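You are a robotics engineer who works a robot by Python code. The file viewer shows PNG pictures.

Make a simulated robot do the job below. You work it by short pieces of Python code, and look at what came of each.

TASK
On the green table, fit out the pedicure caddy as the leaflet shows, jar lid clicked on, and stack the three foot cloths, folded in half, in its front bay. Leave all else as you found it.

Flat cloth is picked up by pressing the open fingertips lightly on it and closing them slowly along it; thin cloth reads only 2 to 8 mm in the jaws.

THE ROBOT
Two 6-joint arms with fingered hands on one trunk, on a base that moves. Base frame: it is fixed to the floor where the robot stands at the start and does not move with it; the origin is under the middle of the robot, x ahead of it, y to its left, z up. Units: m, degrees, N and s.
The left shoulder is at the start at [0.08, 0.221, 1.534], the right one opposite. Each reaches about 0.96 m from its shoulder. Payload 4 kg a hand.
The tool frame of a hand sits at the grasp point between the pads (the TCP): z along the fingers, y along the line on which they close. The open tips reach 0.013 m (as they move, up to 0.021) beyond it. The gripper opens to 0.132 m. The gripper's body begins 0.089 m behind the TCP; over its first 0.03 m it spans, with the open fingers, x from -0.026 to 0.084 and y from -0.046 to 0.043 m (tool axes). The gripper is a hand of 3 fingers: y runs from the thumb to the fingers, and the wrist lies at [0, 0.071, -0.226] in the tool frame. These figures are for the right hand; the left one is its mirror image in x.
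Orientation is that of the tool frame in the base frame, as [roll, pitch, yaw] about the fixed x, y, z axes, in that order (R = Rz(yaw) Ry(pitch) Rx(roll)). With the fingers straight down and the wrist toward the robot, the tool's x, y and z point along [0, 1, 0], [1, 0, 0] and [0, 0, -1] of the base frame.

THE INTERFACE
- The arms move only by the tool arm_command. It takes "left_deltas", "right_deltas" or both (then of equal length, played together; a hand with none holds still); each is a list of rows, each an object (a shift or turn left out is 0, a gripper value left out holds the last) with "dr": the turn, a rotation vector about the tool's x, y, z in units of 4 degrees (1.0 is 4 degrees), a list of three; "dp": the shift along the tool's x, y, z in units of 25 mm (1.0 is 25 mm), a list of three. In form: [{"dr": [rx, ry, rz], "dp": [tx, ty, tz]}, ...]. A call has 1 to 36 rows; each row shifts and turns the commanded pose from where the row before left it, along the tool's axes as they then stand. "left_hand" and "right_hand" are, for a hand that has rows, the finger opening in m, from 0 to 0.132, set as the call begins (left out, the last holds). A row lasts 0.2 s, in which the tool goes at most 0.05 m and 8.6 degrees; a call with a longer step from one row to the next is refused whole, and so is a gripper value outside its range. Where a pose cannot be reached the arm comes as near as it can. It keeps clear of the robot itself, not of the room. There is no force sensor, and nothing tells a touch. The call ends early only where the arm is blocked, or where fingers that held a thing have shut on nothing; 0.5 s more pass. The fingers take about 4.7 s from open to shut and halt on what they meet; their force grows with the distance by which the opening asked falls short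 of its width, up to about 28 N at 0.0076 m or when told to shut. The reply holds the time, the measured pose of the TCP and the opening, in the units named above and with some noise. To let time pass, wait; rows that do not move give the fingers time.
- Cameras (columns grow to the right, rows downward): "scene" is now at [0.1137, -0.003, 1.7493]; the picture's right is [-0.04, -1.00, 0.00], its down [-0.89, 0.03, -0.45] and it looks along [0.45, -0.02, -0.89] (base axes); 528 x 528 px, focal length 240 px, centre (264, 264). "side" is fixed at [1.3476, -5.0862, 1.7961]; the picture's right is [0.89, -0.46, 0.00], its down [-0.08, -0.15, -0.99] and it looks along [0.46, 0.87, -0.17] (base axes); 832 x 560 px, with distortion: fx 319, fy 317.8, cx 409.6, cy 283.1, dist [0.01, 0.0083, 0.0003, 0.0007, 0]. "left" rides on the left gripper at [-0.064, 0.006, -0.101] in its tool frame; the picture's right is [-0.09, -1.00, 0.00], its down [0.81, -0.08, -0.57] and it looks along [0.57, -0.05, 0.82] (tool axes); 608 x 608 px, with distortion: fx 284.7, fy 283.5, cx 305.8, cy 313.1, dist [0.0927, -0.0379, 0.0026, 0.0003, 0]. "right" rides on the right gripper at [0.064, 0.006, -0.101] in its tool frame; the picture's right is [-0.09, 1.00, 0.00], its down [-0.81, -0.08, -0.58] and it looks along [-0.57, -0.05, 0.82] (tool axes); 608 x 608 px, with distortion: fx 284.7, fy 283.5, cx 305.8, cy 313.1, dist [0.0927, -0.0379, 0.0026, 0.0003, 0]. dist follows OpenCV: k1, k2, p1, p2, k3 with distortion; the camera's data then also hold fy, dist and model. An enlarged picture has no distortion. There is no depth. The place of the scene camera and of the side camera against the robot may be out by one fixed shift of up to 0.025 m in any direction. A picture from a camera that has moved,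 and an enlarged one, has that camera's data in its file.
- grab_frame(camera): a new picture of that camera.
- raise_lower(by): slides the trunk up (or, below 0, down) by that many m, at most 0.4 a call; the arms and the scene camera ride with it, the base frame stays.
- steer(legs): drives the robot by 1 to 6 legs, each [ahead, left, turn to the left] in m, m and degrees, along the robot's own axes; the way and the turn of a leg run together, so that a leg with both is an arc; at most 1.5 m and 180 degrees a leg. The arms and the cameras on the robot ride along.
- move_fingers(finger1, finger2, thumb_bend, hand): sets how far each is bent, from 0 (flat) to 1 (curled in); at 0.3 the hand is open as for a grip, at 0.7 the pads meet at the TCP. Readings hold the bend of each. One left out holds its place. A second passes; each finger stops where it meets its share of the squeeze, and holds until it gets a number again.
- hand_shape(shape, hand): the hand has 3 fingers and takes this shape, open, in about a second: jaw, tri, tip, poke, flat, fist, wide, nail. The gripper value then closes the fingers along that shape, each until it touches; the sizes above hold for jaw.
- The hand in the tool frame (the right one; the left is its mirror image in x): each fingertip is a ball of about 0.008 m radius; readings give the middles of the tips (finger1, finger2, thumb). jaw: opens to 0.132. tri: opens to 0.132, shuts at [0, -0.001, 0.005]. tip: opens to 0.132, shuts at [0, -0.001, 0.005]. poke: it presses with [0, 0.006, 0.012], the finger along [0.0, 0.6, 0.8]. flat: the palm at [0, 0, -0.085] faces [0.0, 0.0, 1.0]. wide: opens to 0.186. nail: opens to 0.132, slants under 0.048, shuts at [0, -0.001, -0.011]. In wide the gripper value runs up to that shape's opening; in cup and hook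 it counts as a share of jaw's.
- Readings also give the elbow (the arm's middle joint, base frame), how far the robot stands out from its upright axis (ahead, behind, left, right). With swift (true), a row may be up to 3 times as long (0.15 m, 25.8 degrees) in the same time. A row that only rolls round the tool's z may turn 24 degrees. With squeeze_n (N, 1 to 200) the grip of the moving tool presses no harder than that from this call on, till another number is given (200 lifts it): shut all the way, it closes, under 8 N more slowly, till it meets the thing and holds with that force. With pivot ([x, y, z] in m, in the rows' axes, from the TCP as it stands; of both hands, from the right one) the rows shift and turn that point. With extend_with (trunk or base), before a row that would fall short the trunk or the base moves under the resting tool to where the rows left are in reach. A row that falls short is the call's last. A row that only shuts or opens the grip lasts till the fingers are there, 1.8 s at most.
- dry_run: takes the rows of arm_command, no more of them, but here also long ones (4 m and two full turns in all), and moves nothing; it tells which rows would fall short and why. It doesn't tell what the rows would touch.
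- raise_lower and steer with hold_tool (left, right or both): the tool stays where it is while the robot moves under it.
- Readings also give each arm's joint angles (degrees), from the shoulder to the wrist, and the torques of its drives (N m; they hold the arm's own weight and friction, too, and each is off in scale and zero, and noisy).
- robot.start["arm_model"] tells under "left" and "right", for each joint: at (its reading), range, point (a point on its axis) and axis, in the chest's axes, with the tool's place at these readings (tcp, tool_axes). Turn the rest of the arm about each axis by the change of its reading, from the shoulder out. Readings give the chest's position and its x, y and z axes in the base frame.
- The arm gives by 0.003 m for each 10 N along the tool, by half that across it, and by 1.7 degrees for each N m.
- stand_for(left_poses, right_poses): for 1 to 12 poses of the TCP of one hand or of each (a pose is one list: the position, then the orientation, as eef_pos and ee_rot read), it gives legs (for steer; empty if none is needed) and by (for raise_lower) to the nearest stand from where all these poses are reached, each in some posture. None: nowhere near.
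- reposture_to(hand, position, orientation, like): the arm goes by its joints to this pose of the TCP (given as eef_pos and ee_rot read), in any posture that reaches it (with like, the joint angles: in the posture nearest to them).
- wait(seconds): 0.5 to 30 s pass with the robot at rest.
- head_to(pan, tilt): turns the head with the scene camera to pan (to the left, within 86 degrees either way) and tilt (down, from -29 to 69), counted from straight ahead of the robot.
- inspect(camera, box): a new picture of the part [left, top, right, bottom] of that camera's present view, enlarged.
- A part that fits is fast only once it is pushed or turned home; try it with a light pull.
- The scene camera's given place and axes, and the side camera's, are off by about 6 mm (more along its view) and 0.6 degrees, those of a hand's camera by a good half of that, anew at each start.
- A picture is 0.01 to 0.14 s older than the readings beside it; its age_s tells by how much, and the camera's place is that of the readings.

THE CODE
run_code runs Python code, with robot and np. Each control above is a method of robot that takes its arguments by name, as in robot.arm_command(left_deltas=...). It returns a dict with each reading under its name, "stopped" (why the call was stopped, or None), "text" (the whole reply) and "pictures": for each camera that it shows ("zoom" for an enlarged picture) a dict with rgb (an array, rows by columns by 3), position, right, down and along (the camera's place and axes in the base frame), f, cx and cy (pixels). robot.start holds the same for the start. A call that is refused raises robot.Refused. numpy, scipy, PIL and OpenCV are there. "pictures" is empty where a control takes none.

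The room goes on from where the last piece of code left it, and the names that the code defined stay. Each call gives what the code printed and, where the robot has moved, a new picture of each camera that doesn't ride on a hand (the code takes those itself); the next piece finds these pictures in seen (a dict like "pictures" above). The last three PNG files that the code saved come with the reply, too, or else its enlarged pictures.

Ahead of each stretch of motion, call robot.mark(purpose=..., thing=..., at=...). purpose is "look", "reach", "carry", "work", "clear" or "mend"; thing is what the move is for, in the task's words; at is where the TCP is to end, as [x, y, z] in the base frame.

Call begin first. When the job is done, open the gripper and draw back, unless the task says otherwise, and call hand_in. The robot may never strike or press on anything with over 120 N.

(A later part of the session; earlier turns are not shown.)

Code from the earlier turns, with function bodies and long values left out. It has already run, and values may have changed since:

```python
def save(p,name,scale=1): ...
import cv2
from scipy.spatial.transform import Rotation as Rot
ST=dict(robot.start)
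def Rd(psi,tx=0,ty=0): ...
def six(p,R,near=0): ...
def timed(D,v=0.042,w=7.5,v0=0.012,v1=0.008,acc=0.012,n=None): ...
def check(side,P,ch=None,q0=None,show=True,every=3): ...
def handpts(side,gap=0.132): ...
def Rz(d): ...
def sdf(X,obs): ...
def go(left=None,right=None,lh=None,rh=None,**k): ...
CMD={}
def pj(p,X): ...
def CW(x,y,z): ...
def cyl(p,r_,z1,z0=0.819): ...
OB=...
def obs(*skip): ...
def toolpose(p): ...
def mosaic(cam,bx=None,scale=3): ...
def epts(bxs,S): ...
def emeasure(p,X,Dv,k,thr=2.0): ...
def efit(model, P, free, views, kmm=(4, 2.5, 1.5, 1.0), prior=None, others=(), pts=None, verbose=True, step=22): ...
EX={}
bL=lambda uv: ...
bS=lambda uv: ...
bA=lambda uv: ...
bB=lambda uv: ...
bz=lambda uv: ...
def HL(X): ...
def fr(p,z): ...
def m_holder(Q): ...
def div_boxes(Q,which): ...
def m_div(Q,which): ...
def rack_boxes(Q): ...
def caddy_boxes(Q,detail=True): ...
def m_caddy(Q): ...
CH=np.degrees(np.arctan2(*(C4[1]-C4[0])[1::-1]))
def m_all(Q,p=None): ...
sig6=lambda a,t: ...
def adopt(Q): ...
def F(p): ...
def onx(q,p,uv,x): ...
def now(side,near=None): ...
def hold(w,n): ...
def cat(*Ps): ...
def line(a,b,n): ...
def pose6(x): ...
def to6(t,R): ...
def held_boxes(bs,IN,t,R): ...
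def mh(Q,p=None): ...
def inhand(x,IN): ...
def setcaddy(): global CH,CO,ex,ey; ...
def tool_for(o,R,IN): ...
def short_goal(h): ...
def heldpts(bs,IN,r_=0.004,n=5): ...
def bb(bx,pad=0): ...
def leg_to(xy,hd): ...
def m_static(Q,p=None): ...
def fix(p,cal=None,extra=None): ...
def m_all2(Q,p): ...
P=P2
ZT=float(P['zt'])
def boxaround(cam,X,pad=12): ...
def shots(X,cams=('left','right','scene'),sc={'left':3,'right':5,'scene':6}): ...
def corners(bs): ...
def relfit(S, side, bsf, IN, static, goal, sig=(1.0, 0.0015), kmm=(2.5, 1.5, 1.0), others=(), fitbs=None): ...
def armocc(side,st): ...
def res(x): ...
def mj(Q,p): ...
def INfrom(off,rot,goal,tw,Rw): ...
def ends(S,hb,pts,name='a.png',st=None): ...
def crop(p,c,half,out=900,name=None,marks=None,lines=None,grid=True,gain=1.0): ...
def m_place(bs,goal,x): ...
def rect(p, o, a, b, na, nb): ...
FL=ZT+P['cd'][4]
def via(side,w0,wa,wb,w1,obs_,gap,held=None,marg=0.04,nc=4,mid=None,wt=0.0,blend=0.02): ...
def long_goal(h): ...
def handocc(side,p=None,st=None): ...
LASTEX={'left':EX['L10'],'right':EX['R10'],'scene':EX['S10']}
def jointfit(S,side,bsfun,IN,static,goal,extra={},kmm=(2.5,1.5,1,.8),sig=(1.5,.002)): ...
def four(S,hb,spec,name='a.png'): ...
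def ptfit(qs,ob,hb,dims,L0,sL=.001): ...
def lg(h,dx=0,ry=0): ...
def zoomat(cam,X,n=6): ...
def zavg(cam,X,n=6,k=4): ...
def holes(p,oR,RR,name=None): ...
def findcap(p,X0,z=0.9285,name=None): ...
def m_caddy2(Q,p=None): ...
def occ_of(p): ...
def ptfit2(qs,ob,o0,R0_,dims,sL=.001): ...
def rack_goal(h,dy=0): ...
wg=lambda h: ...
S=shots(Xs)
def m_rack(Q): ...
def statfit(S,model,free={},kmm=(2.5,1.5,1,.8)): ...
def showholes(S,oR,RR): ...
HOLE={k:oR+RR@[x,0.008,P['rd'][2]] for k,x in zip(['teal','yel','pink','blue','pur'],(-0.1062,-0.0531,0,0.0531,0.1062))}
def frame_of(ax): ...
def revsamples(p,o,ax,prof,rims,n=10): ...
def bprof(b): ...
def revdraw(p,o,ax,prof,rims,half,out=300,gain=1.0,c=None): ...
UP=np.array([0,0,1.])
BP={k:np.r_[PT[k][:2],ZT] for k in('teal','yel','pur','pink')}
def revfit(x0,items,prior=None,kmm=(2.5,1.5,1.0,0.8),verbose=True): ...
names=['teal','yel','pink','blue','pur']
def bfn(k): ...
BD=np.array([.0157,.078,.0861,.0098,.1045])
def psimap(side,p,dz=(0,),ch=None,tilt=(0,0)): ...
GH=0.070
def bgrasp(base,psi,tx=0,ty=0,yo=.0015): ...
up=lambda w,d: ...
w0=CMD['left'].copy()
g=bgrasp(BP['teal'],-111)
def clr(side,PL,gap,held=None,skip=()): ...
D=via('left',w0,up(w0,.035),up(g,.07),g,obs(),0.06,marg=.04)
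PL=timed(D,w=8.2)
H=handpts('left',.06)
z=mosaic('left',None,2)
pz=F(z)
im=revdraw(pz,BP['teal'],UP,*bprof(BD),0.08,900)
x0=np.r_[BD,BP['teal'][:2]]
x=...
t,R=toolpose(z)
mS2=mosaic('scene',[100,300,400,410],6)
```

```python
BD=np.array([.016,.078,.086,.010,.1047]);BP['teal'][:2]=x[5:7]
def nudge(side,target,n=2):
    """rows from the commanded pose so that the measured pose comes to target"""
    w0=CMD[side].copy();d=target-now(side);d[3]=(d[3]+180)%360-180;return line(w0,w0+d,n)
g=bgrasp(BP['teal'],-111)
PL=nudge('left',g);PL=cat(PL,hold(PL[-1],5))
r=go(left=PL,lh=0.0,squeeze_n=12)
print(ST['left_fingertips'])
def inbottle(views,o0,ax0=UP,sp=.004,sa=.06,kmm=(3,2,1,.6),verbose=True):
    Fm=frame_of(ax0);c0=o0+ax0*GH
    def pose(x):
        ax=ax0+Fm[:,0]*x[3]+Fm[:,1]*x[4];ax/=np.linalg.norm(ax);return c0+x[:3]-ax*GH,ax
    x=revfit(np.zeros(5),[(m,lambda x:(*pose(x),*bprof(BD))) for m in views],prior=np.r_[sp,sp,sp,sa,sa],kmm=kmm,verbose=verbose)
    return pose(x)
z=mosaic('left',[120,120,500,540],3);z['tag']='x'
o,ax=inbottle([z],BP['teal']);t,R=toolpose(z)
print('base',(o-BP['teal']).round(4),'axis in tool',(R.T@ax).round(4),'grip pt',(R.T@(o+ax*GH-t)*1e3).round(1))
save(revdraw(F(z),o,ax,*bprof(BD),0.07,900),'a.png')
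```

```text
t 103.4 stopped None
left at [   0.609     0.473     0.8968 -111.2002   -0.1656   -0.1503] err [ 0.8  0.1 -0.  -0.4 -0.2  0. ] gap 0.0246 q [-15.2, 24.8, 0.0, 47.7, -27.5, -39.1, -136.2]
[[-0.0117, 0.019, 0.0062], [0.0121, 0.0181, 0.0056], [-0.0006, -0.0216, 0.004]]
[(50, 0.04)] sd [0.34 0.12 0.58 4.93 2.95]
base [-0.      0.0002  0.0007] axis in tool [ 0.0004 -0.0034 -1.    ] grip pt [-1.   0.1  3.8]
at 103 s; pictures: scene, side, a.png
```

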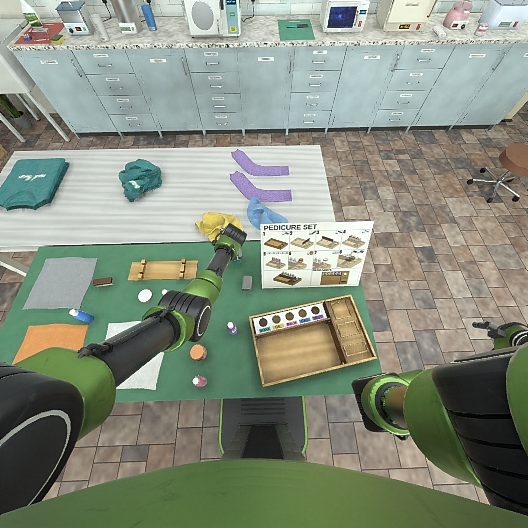

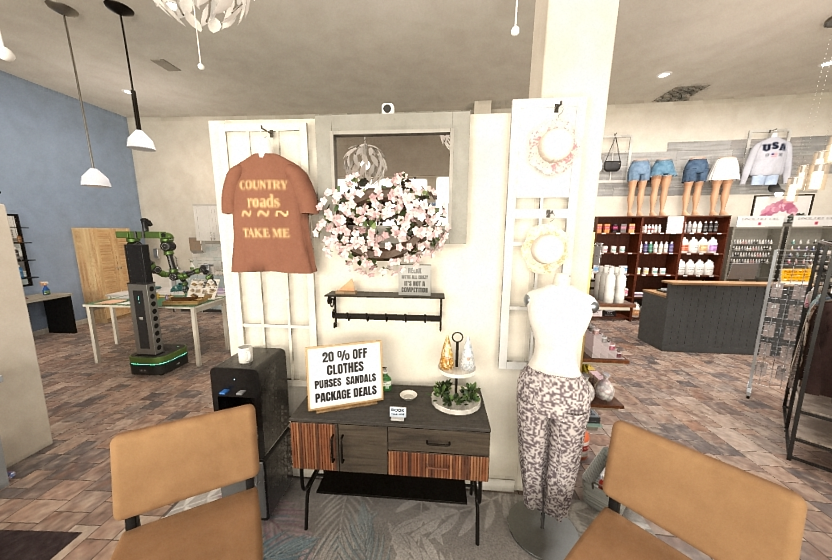

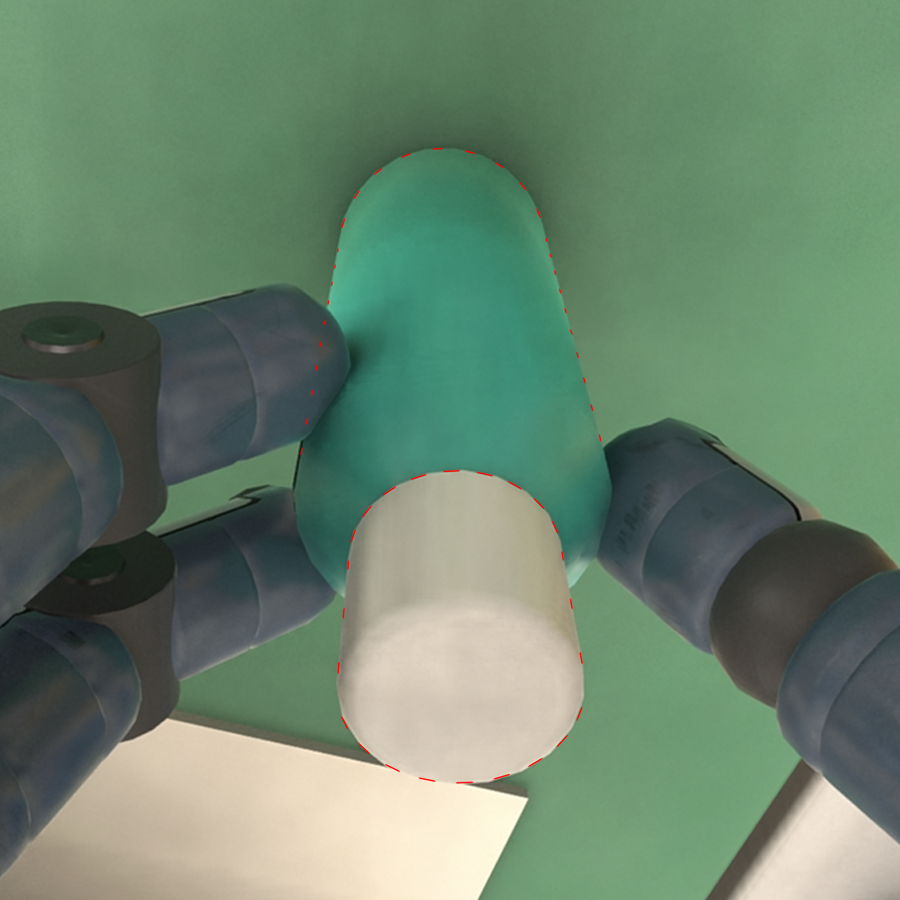

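```python
def binhand(o,ax,t,R): return (R.T@(o-t),R.T@ax)
def bheld(IB): return np.array([np.r_[IB[0]+IB[1]*h,.016] for h in(0.016,.04,.065)])
def btool(IB,base,psi,ax=UP):
    R=Rd(psi);a=R@IB[1];rv=np.cross(a,ax);n=np.linalg.norm(rv)
    if n>1e-9:R=Rot.from_rotvec(rv/n*np.arcsin(n)).as_matrix()@R
    return six(base-R@IB[0],R,psi)
IB=binhand(o,ax,t,R);k='teal';OB.pop(k)
w0=CMD['left'].copy();g=btool(IB,HOLE[k]+[0,0,.008],-112)
D=via('left',w0,up(w0,.03),up(g,.025),g,obs(),0.026,held=bheld(IB),marg=.04,wt=.1)
PL=timed(D,v=.04);Qs=check('left',PL,every=3);clr('left',PL,.026,bheld(IB))
```

```text
q [ -15.   23.   55.  -25.  -45. -140.] margin [ 92.  89.  35. 139.  70.  32.]
q [ -52.  -11.  106.  -36.  -77. -114.] margin [ 55.  55.  41. 128.  38.  58.]
clear [0.031 0.048 0.045 0.041 0.04  0.044 0.044 0.041 0.044 0.055 0.07  0.069 0.06  0.056 0.052 0.045] max tilt 0 len 0.34
0 [   0.608    0.473    0.897 -110.774    0.006   -0.166] [ -15.   26.   46.  -29.  -38. -135.] elbow [0.35 0.2  1.27] 
3 [   0.607    0.43     0.956 -109.442   -0.056    0.203] [ -19.   17.   70.  -25.  -54. -138.] elbow [0.32 0.16 1.24] 
6 [   0.589    0.317    0.962 -109.397   -0.007    0.078] [ -30.    4.   87.  -30.  -64. -129.] elbow [0.26 0.1  1.22] 
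9 [   0.563    0.213    0.997 -110.616    0.233    0.063] [ -44.   -6.  104.  -34.  -76. -122.] elbow [0.2  0.07 1.21] 
12 [   0.539    0.162    0.967 -111.999    0.172   -0.097] [ -52.  -11.  104.  -36.  -76. -113.] elbow [0.17 0.07 1.21] 
13 [   0.539    0.162    0.956 -112.       0.172   -0.097] [ -52.  -10.  102.  -37.  -74. -112.] elbow [0.17 0.07 1.21] 
left rows 13 worst margin(deg,row,joint) (np.float64(32.4), 2, 5) err 0.0000 max dq 9.6 min elbow z 1.21
clear {'held:table': (0.001, 0), 'held:caddy': (0.01, 13), 'held:long': (0.026, 13), 'held:rack': (0.007, 13)}
at 103 s; pictures: none, as the robot has not moved
```

```python
robot.mark(purpose='carry',thing='SOAK bottle (teal)',at=[float(x) for x in g[:3]-[0,0,.052]])
r=go(left=PL)
def rackpose():
    e=P['rk'];return CW(0.1558,0.211,FL)+Rz(CH)@e[3:],Rz(CH)@Rot.from_rotvec(e[:3]).as_matrix()
HX=dict(zip(names,(-0.1062,-0.0531,0,0.0531,0.1062)))
INRACK=[]
def bbox(o,ax): return (o+ax*.052,np.array([.017,.017,.053]),frame_of(ax))
def overhole(k,IB,side='left'):
    global S,HOLE
    Xs=[CW(x,y,z) for x in(0,0.32) for y in(0.12,0.26) for z in(ZT,ZT+0.13)]
    S=shots(Xs);t,R=toolpose(S[side]);o0=t+R@IB[0];a0=R@IB[1]
    oth=[bbox(o0,a0)]+[bbox(HOLE[j]-[0,0,.044],UP) for j in INRACK]
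    ks={c:'ex_'+m['tag'] for c,m in S.items()};ini={kk:LASTEX[c].copy() for c,kk in ks.items()}
    Q=efit(lambda Q,p:m_caddy2(Q)+m_rack(Q),{**P,**ini},list(ks.values())+['rk'],list(S.values()),kmm=(2.5,1.5,1,.8),others=oth,verbose=False,prior={**{kk:(0,sig6(.2,.0015)) for kk in ks.values()},'rk':(P['rk'],np.r_[.001,.001,.01,.002,.002,.0002])})
    for c,kk in ks.items():EX[kk[3:]]=Q[kk];LASTEX[c]=Q[kk]
    print('rack moved',((Q['rk']-P['rk'])*[57.3,57.3,57.3,1e3,1e3,1e3]).round(1),'ex',(Q[ks[side]]*[57.3,57.3,57.3,1e3,1e3,1e3]).round(1));P['rk']=Q['rk']
    oR,RR=rackpose();HOLE={j:oR+RR@[HX[j],0.008,P['rd'][2]] for j in names}
    o,ax=inbottle([S[c] for c in('left','right')],o0+Q[ks[side]][3:],a0,sp=.002,sa=.03,kmm=(2.5,1.5,1,.7))
    print('bottom - hole (caddy axes, mm)',((o-HOLE[k])@RR*1e3).round(1),'lean deg',np.degrees(ax@RR)[:2].round(2))
    ims=[]
    for c in('left','right','scene'):
        p=F(S[c]);hh=.05 if c=='left' else .07;q=crop(p,pj(p,o+[0,0,.02]),hh*p['f']/((o-p['position'])@p['along']),600);im=q['rgb'].copy()
        X,Dd=revsamples(q,o,ax,*bprof(BD));X2,D2=revsamples(q,HOLE[k],UP,[],[(0,.0173,'all')])
        for XX,DD,col in((X,Dd,(255,0,0)),(X2,D2,(0,0,255))):
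            for a,b in zip(pj(q,XX-DD*.0007),pj(q,XX+DD*.0007)): cv2.line(im,tuple((a*16).astype(int).tolist()),tuple((b*16).astype(int).tolist()),col,1,cv2.LINE_AA,4)
        ims.append(im)
    save(np.hstack(ims),'a.png');return o,ax,t,R
o,ax,t,R=overhole(k,IB)
```

```text
t 106.7 stopped None
left at [   0.538     0.1622    0.9563 -112.1003    0.3156   -0.0202] err [-0.9  0.4  0.2 -0.1  0.1  0.1] gap 0.0249 q [-52.3, -10.8, 0.0, 102.2, -37.0, -74.3, -111.6]
rack moved [-0.  0.  0.  0.  0. -0.] ex [-0.1  0.  -0.   0.4  0.1 -1. ]
[(50, 0.04), (46, 0.31)] sd [0.12 0.09 0.13 3.32 2.71]
bottom - hole (caddy axes, mm) [0.3 0.5 7.3] lean deg [-0.06 -0.86]
at 107 s; pictures: scene, side, a.png
```

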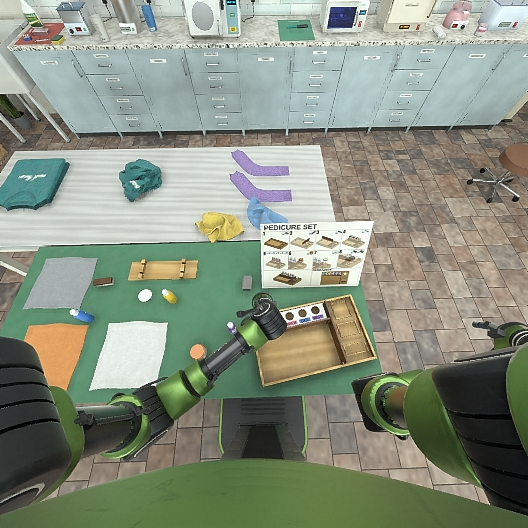

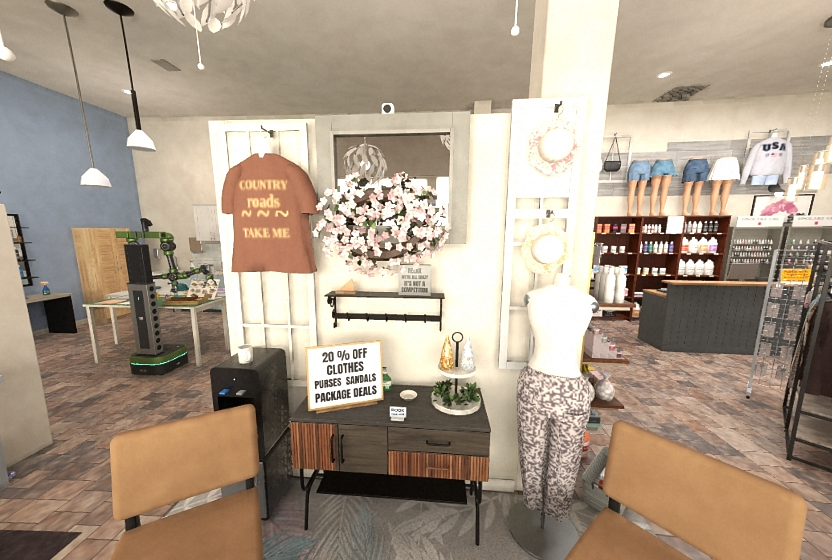

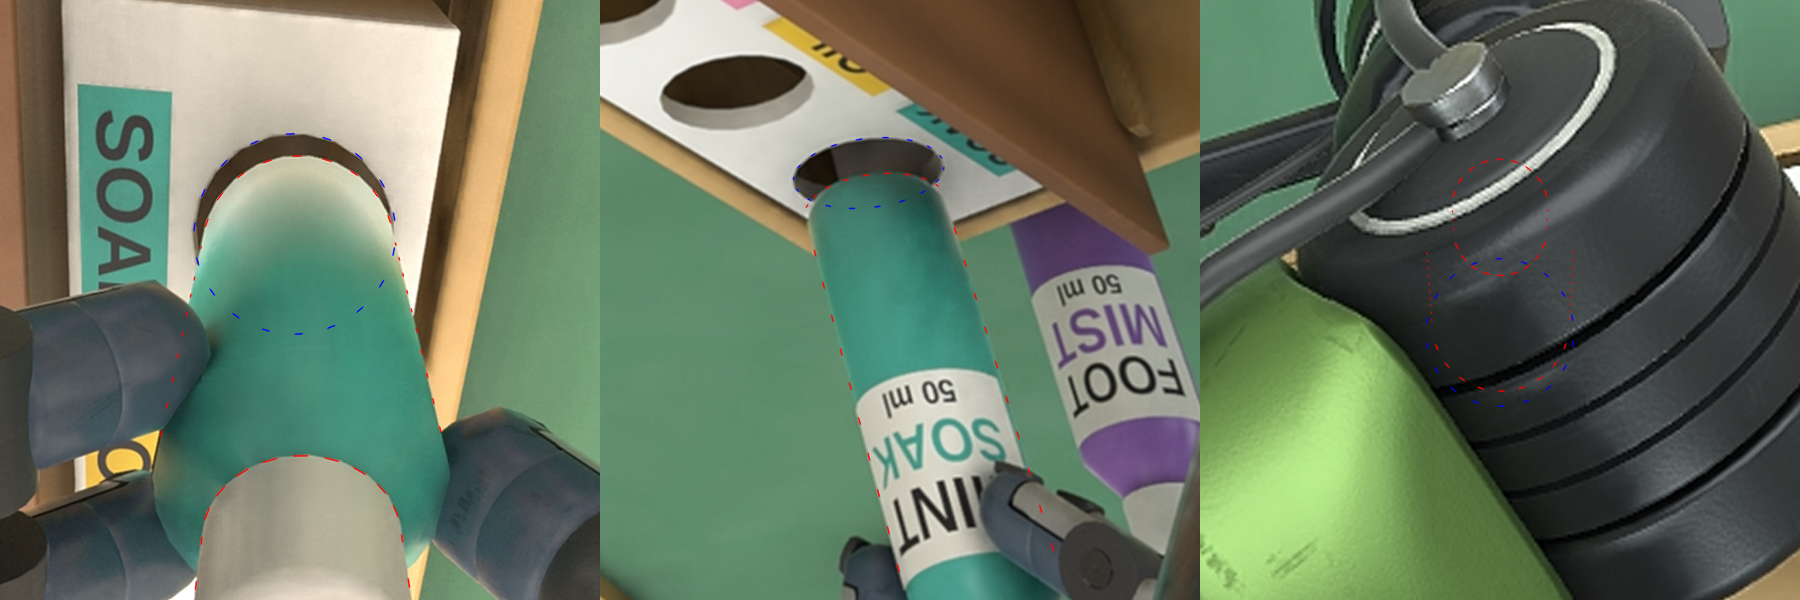

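```python
def insert_rows(side,k,o,ax,t,R,depth,first=True):
    IB=binhand(o,ax,t,R);w0=CMD[side].copy();wn=six(t,R,w0[3]);off=w0-wn
    h=(o-HOLE[k])[2];a=btool(IB,HOLE[k]+[0,0,max(min(h-.002,.004),-depth)],wn[3])+off;b=btool(IB,HOLE[k]-[0,0,depth],wn[3])+off
    return IB,w0,a,b
IB,w0,a,b=insert_rows('left',k,o,ax,t,R,.007)
PL=cat(line(w0,a,1),line(a,b,3));r=go(left=PL)
o,ax,t,R=overhole(k,IB)
```

```text
t 107.8 stopped None
left at [   0.5382    0.1628    0.9423 -111.9994   -0.6116    0.3549] err [-0.7  0.5  0.5  0.  -0.1  0.1] gap 0.0249 q [-51.5, -10.3, 0.0, 99.6, -36.2, -72.6, -111.2]
rack moved [-0.   0.  -0.  -0.   0.1 -0.1] ex [-0.2 -0.  -0.   0.3  0.4 -1.4]
[(51, 0.09), (39, 0.25)] sd [0.13 0.1  0.15 3.88 2.87]
bottom - hole (caddy axes, mm) [ 0.6 -0.1 -6.8] lean deg [-0.36  0.09]
at 108 s; pictures: scene, side, a.png
```

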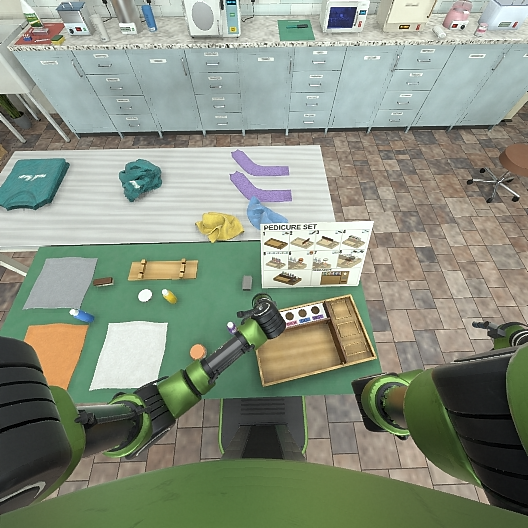

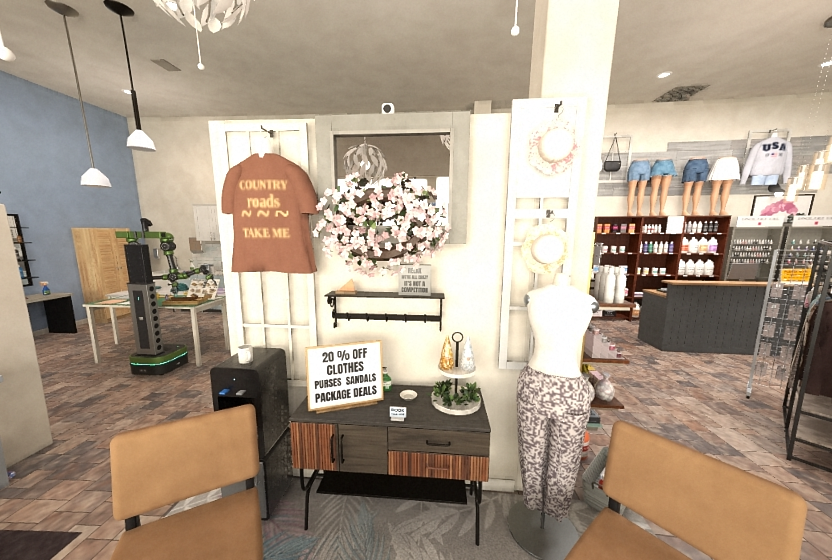

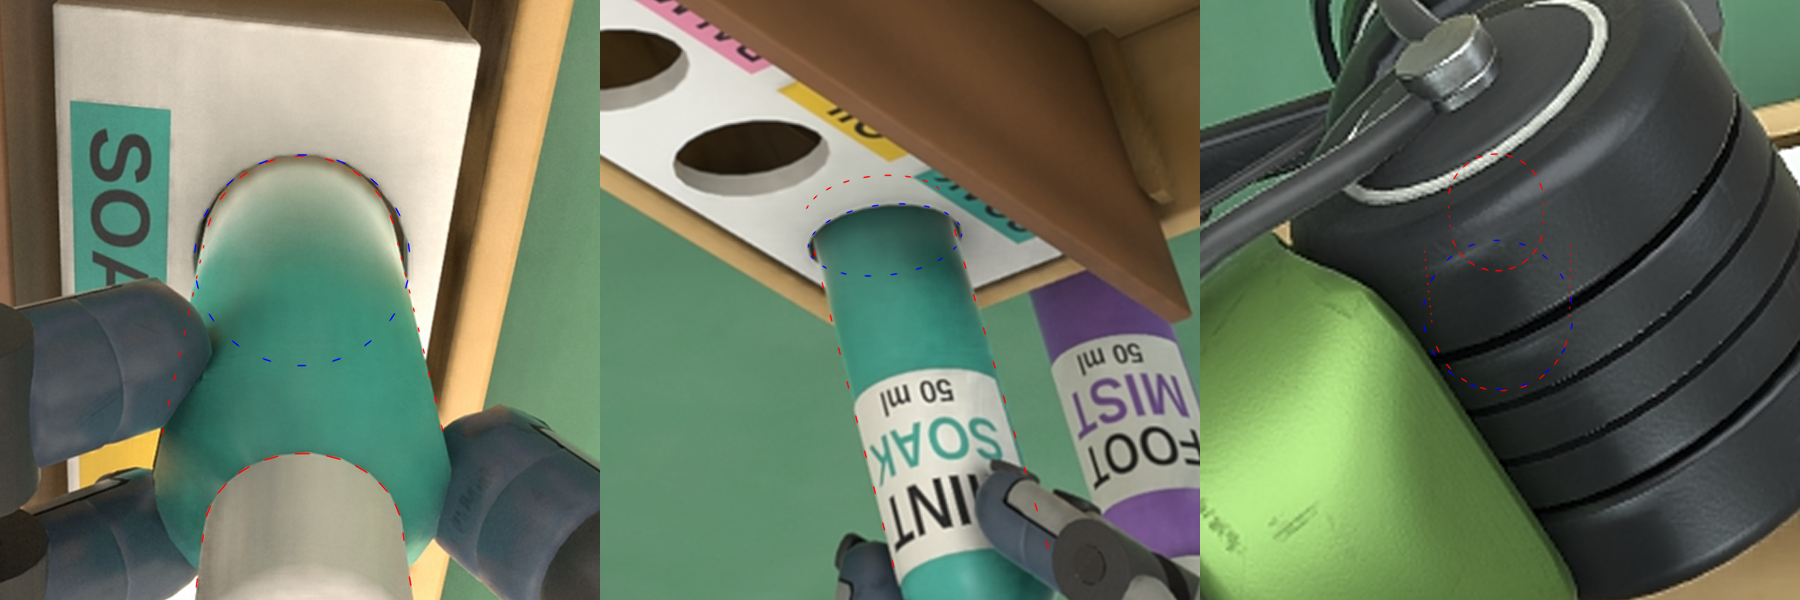

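```python
w0=CMD['left'].copy();b=w0+np.r_[-Rz(CH)@[.0004,0,0],0,0,0]+[0,0,-.0362,0,0,0]
r=go(left=line(w0,b,4))
def release(side,thing,gap,n=2):
    w=CMD[side];robot.mark(purpose='clear',thing=thing,at=[float(x) for x in w[:3]])
    return go(**{side:hold(w,n),side[0]+'h':gap})
r=release('left','SOAK bottle (teal)',.042)
def capcheck(k):
    m=shots([HOLE[k]+[dx,dy,dz] for dx in(-.04,.04) for dy in(-.04,.04) for dz in(0,.07)],('left','right'))
    for c in m:EX[m[c]['tag']]=LASTEX[c]
    x=revfit(np.zeros(5),[(m[c],lambda x:(HOLE[k]+x[:3]+[0,0,-.0435]-.0435*np.r_[x[3:5],0],np.r_[x[3:5],1],[(.045,BD[0],BD[1],BD[0]),(BD[2],BD[3],BD[4],BD[3])],[(BD[4],BD[3],'far'),(BD[2],BD[3],'near')])) for c in m],prior=np.r_[.002,.002,.004,.04,.04],kmm=(2.5,1.5,1,.7))
    print('off hole mm',(x[:2]*1e3).round(1),'foot below plate top mm',round(43.5-x[2]*1e3,1),'lean',np.degrees(x[3:]).round(1))
    save(np.hstack([revdraw(F(m[c]),HOLE[k]+x[:3]+[0,0,-.0435]-.0435*np.r_[x[3:5],0],np.r_[x[3:5],1],*bprof(BD),.06,600) for c in m]),'a.png')
capcheck(k)
INRACK.append(k);OB[k]=cyl(HOLE[k],.016,FL+.106)
def plan_reach(k,psi,side='left',gap=.06):
    w0=CMD[side].copy();g=bgrasp(BP[k],psi,yo=.001)
    D=via(side,w0,up(w0,.06),up(g,.07),g,obs(),gap,marg=.04)
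    PL=timed(D,w=8.2);check(side,PL,every=4);clr(side,PL,gap);return PL,g
k='yel';PL,g=plan_reach(k,-66)
```

```text
t 109.2 stopped None
left at [   0.5379    0.1626    0.9065 -112.1      -0.6486    0.2634] err [-0.6  0.1  0.9 -0.1 -0.2  0. ] gap 0.0249 q [-51.5, -9.4, 0.0, 92.7, -37.5, -67.8, -107.4]
t 110.6 stopped None
left at [   0.5378    0.1625    0.906  -112.1      -0.6486    0.2634] err [-0.7  0.   0.4 -0.1 -0.2  0. ] gap 0.0411 q [-51.5, -9.4, 0.0, 92.6, -37.6, -67.7, -107.3]
[(44, 0.08), (43, 0.13)] sd [0.38 0.27 0.17 8.65 6.33]
off hole mm [ 0.1 -0.3] foot below plate top mm 42.0 lean [-0.9  0.5]
q [ -51.  -10.  103.  -35.  -75. -114.] margin [ 56.  56.  44. 129.  40.  58.]
q [  15.   -4.   97.  -29.  -64. -132.] margin [ 92.  62.  50. 135.  51.  40.]
clear [0.022 0.042 0.053 0.059 0.064 0.057 0.054 0.057 0.069 0.084 0.103 0.089 0.073 0.063 0.058 0.047] max tilt 4 len 0.43
0 [   0.539    0.162    0.906 -112.      -0.485    0.219] [ -51.   -9.   92.  -37.  -67. -107.] elbow [0.18 0.07 1.21] 
4 [   0.51     0.202    1.003 -105.148   -2.421    2.347] [ -43.  -11.  110.  -33.  -82. -120.] elbow [0.17 0.06 1.21] 
8 [  0.421   0.332   0.984 -87.114  -2.099   3.881] [ -17.  -11.  107.  -33.  -76. -126.] elbow [0.18 0.05 1.21] 
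12 [  0.316   0.45    0.996 -70.564   0.438   1.892] [   8.   -5.  103.  -30.  -70. -133.] elbow [0.2  0.07 1.21] 
16 [  0.282   0.469   0.908 -66.      0.      0.   ] [  15.   -3.   86.  -31.  -56. -126.] elbow [0.21 0.09 1.21] 
17 [  0.282   0.469   0.897 -66.      0.      0.   ] [  15.   -3.   84.  -32.  -54. -125.] elbow [0.21 0.09 1.21] 
left rows 17 worst margin(deg,row,joint) (np.float64(32.9), 4, 4) err 0.0000 max dq 6.7 min elbow z 1.21
clear {'hand:caddy': (0.019, 0), 'hand:long': (0.001, 0), 'hand:rack': (0.017, 0), 'hand:yel': (0.004, 17), 'hand:teal': (0.006, 0)}
at 111 s; pictures: scene, side, a.png
```

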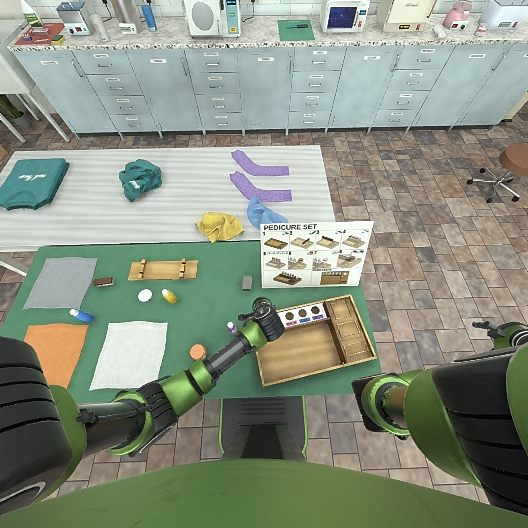

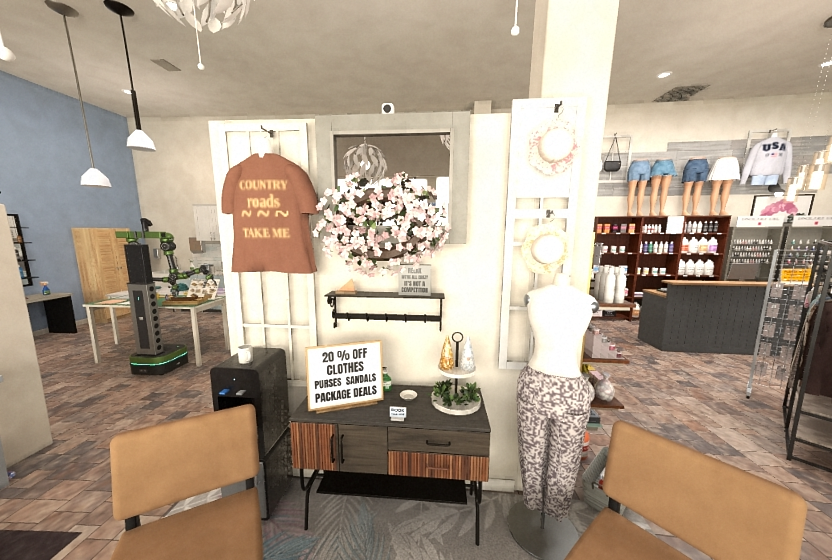

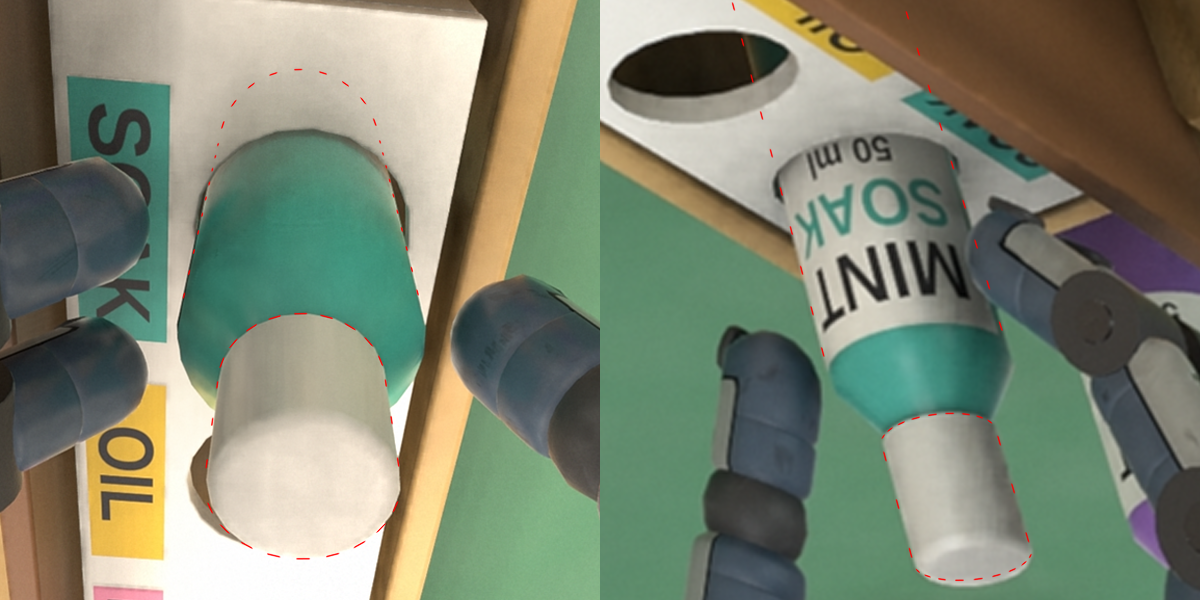

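```python
def reach_bottle(k,PL,g,label,side='left'):
    robot.mark(purpose='reach',thing=label,at=[float(x) for x in g[:3]])
    go(**{side:PL,side[0]+'h':.06})
    z=mosaic(side,[120,120,500,540],3);z['tag']='x'
    x=revfit(BP[k][:2],[(z,lambda x:(np.r_[x,ZT],UP,*bprof(BD)))],prior=np.r_[.004,.004],kmm=(4,3,2,1,.6))
    print('bottle moved in model mm',((x-BP[k][:2])*1e3).round(1));BP[k][:2]=x
    t,R=toolpose(z);print('bottle in tool',(R.T@(np.r_[x,ZT+GH]-t)*1e3).round(1))
    save(revdraw(F(z),BP[k],UP,*bprof(BD),0.07,600),'a.png')
reach_bottle(k,PL,g,'OIL bottle (yellow)')
mLid=mosaic('left',None,2);mLid['tag']='x';save(mLid,'b.png')
```

```text
t 114.5 stopped None
left at [  0.2815   0.4698   0.8971 -66.      -0.0914  -0.0407] err [-0.1  1.1  0.4 -0.  -0.1 -0. ] gap 0.0597 q [15.4, -3.1, 0.0, 84.8, -31.8, -54.3, -125.4]
[(53, 0.07)] sd [0.14 0.11]
bottle moved in model mm [ 0.7 -2. ]
bottle in tool [-0.9  3.6  4.7]
at 115 s; pictures: scene, side, a.png, b.png
```

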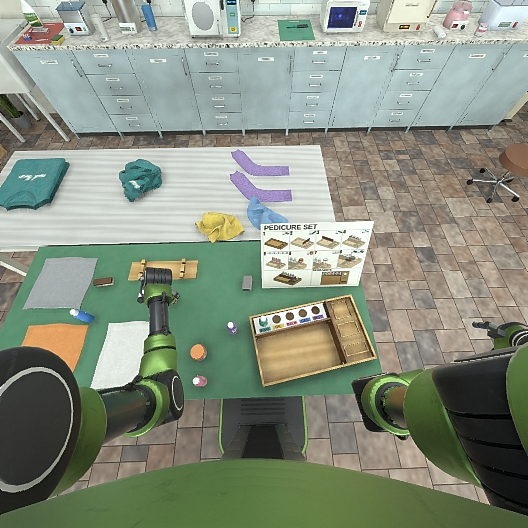

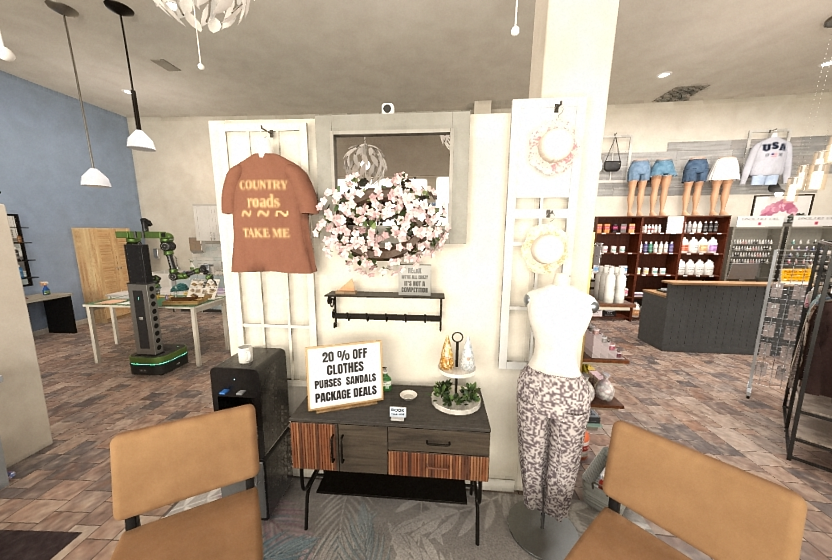

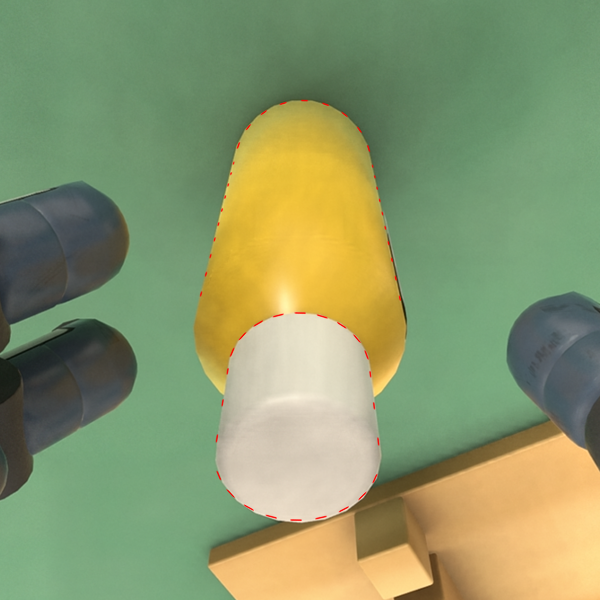

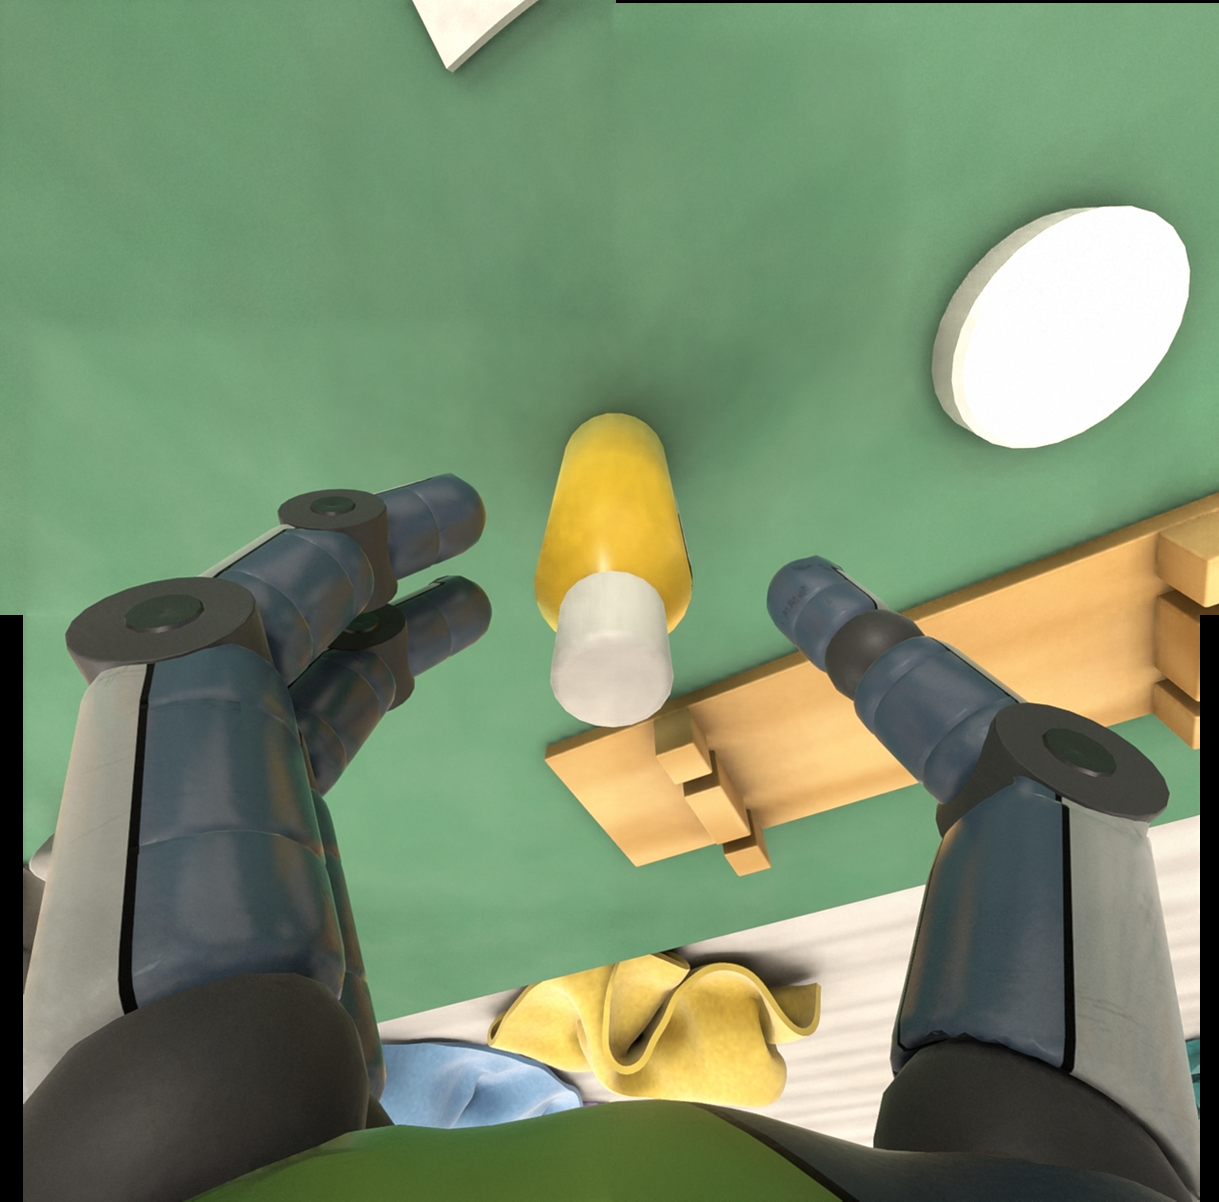

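```python
def grip_bottle(k,psi,side='left'):
    g=bgrasp(BP[k],psi,yo=.0008);PL=nudge(side,g);PL=cat(PL,hold(PL[-1],5))
    r=go(**{side:PL,side[0]+'h':0.0},squeeze_n=12)
    z=mosaic(side,[120,120,500,540],3);z['tag']='x'
    o,ax=inbottle([z],BP[k],sp=.002,sa=.03);t,R=toolpose(z)
    print('base',(o-BP[k]).round(4),'axis in tool',(R.T@ax).round(4),'grip pt',(R.T@(o+ax*GH-t)*1e3).round(1))
    assert 0.02<r[side+'_finger_gap']<0.03
    OB.pop(k);return binhand(o,ax,t,R)
def plan_carry(k,IB,psi=-112,side='left',pre=.025):
    w0=CMD[side].copy();g=btool(IB,HOLE[k]+[0,0,.008],psi)
    D=via(side,w0,up(w0,.03),up(g,pre),g,obs(),0.026,held=bheld(IB),marg=.04,wt=.1)
    PL=timed(D,v=.04);check(side,PL,every=3);clr(side,PL,.026,bheld(IB));return PL,g
IB=grip_bottle(k,-66)
PL,g=plan_carry(k,IB,pre=.05)
```

```text
t 116.5 stopped None
left at [  0.2818   0.467    0.8959 -66.      -0.0914  -0.0407] err [-0.1  1.3 -0.7  0.  -0.3 -0.1] gap 0.0252 q [15.2, -3.5, 0.0, 84.9, -32.0, -54.2, -125.1]
[(53, 0.05)] sd [0.28 0.18 0.52 4.48 3.34]
base [ 0.     -0.0003  0.0011] axis in tool [-0.0041  0.0216 -0.9998] grip pt [-0.5  2.3  2.6]
q [  15.   -4.   91.  -31.  -59. -128.] margin [ 92.  62.  56. 133.  56.  44.]
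q [ -54.   -2.  102.  -35.  -83. -115.] margin [ 53.  64.  45. 129.  32.  57.]
clear [0.032 0.048 0.059 0.066 0.07  0.073 0.076 0.08  0.086 0.082 0.079 0.063 0.054 0.053 0.049 0.04 ] max tilt 2 len 0.51
0 [  0.282   0.466   0.897 -66.044   0.206   0.099] [  15.   -3.   84.  -33.  -54. -125.] elbow [0.21 0.09 1.21] 
3 [  0.326   0.445   0.95  -70.263  -0.166   0.254] [   7.   -5.   96.  -31.  -64. -127.] elbow [0.2  0.07 1.21] 
6 [  0.421   0.384   0.968 -80.825   0.035  -0.029] [ -10.   -7.  100.  -33.  -70. -122.] elbow [0.2  0.06 1.21] 
9 [  0.499   0.303   0.988 -92.27   -0.39    0.572] [ -28.   -6.  103.  -34.  -77. -119.] elbow [0.2  0.07 1.21] 
12 [   0.578    0.23     1.026 -102.676   -0.084   -0.976] [ -42.   -1.  104.  -35.  -83. -119.] elbow [0.23 0.08 1.21] 
15 [   0.592    0.147    1.007 -111.76    -1.012    0.415] [ -54.   -2.  102.  -35.  -83. -115.] elbow [0.22 0.07 1.21] 
18 [   0.589    0.145    0.955 -112.      -1.059    0.681] [ -54.   -2.   94.  -36.  -76. -110.] elbow [0.22 0.07 1.21] 
left rows 18 worst margin(deg,row,joint) (np.float64(30.8), 14, 4) err 0.0000 max dq 6.0 min elbow z 1.21
clear {'hand:teal': (0.023, 18), 'held:table': (0.002, 0), 'held:caddy': (0.01, 18), 'held:long': (0.027, 18), 'held:rack': (0.007, 18), 'held:teal': (0.02, 16)}
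at 117 s; pictures: scene, side, 875_zoom.png, 876_zoom.png, 877_zoom.png
```

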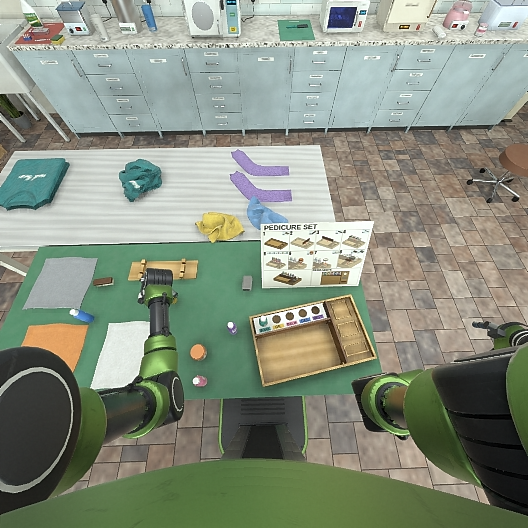

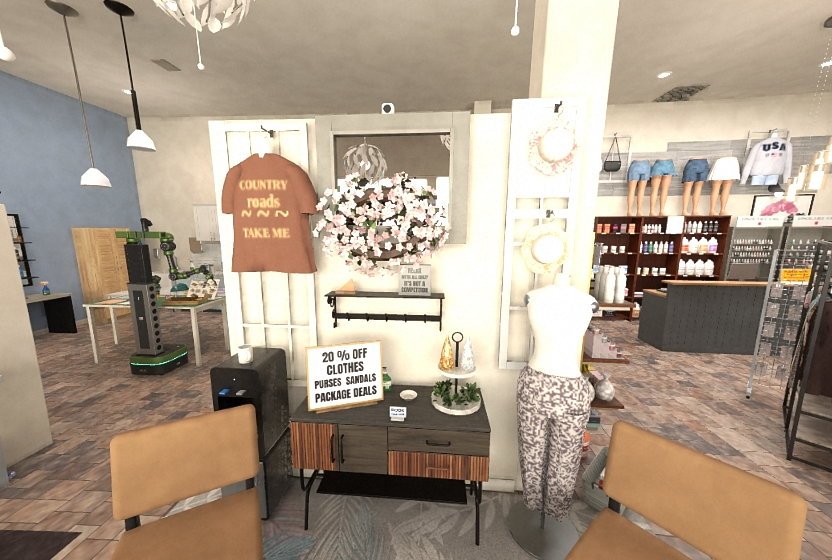

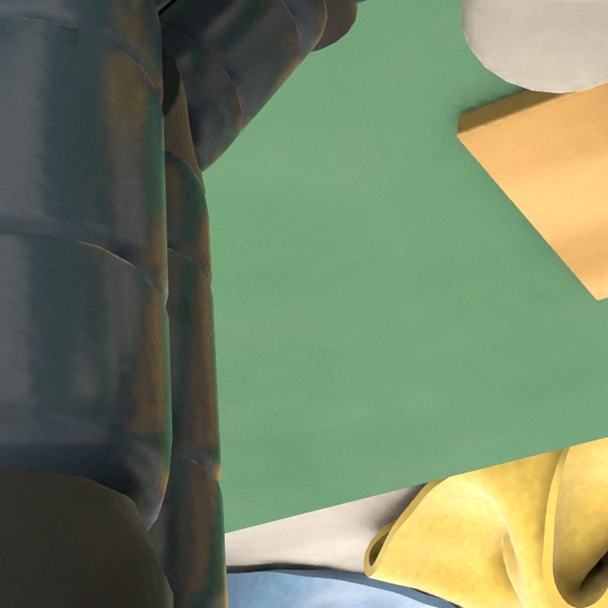

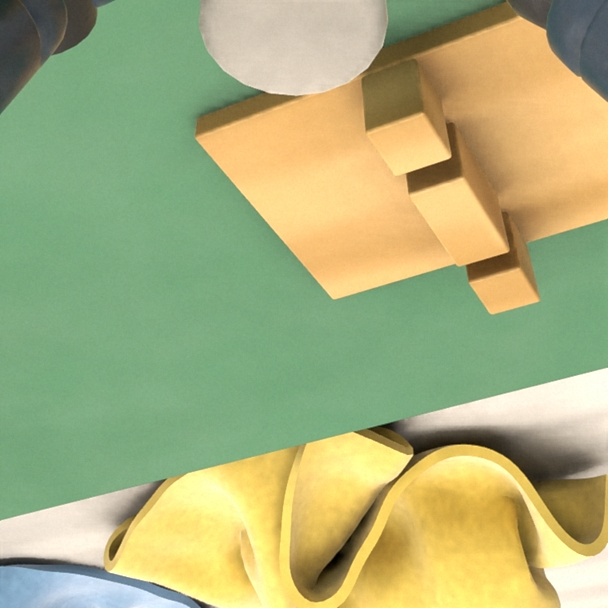

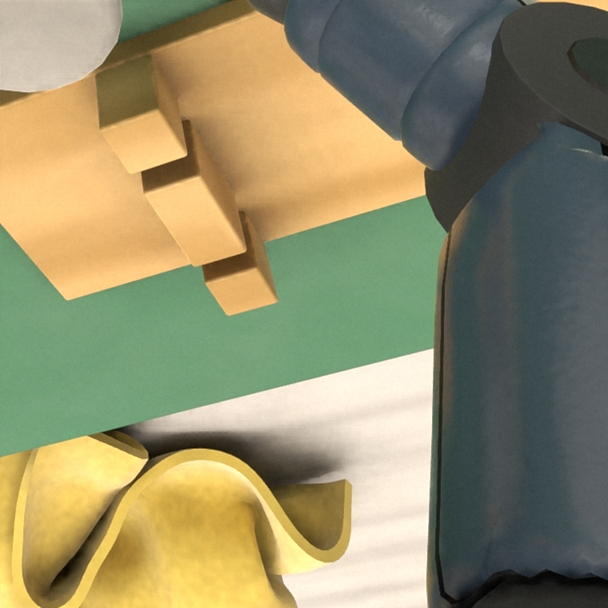

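```python
robot.mark(purpose='carry',thing='OIL bottle (yellow)',at=[float(x) for x in g[:3]-[0,0,.05]])
r=go(left=PL)
o,ax,t,R=overhole(k,IB)
```

```text
t 120.7 stopped None
left at [   0.5881    0.1448    0.9554 -112.2977   -1.1269    0.6783] err [-0.6  0.1  0.6 -0.3 -0.1 -0. ] gap 0.0252 q [-54.7, -3.0, 0.0, 94.7, -36.0, -76.6, -110.4]
rack moved [ 0.   0.  -0.   0.   0.1 -0.1] ex [-0.1 -0.1 -0.  -0.1  0.1 -1.6]
[(50, 0.09), (49, 0.22)] sd [0.13 0.11 0.14 3.2  2.87]
bottom - hole (caddy axes, mm) [ 0.6 -0.2  7.9] lean deg [-0.61 -0.47]
at 121 s; pictures: scene, side, a.png
```

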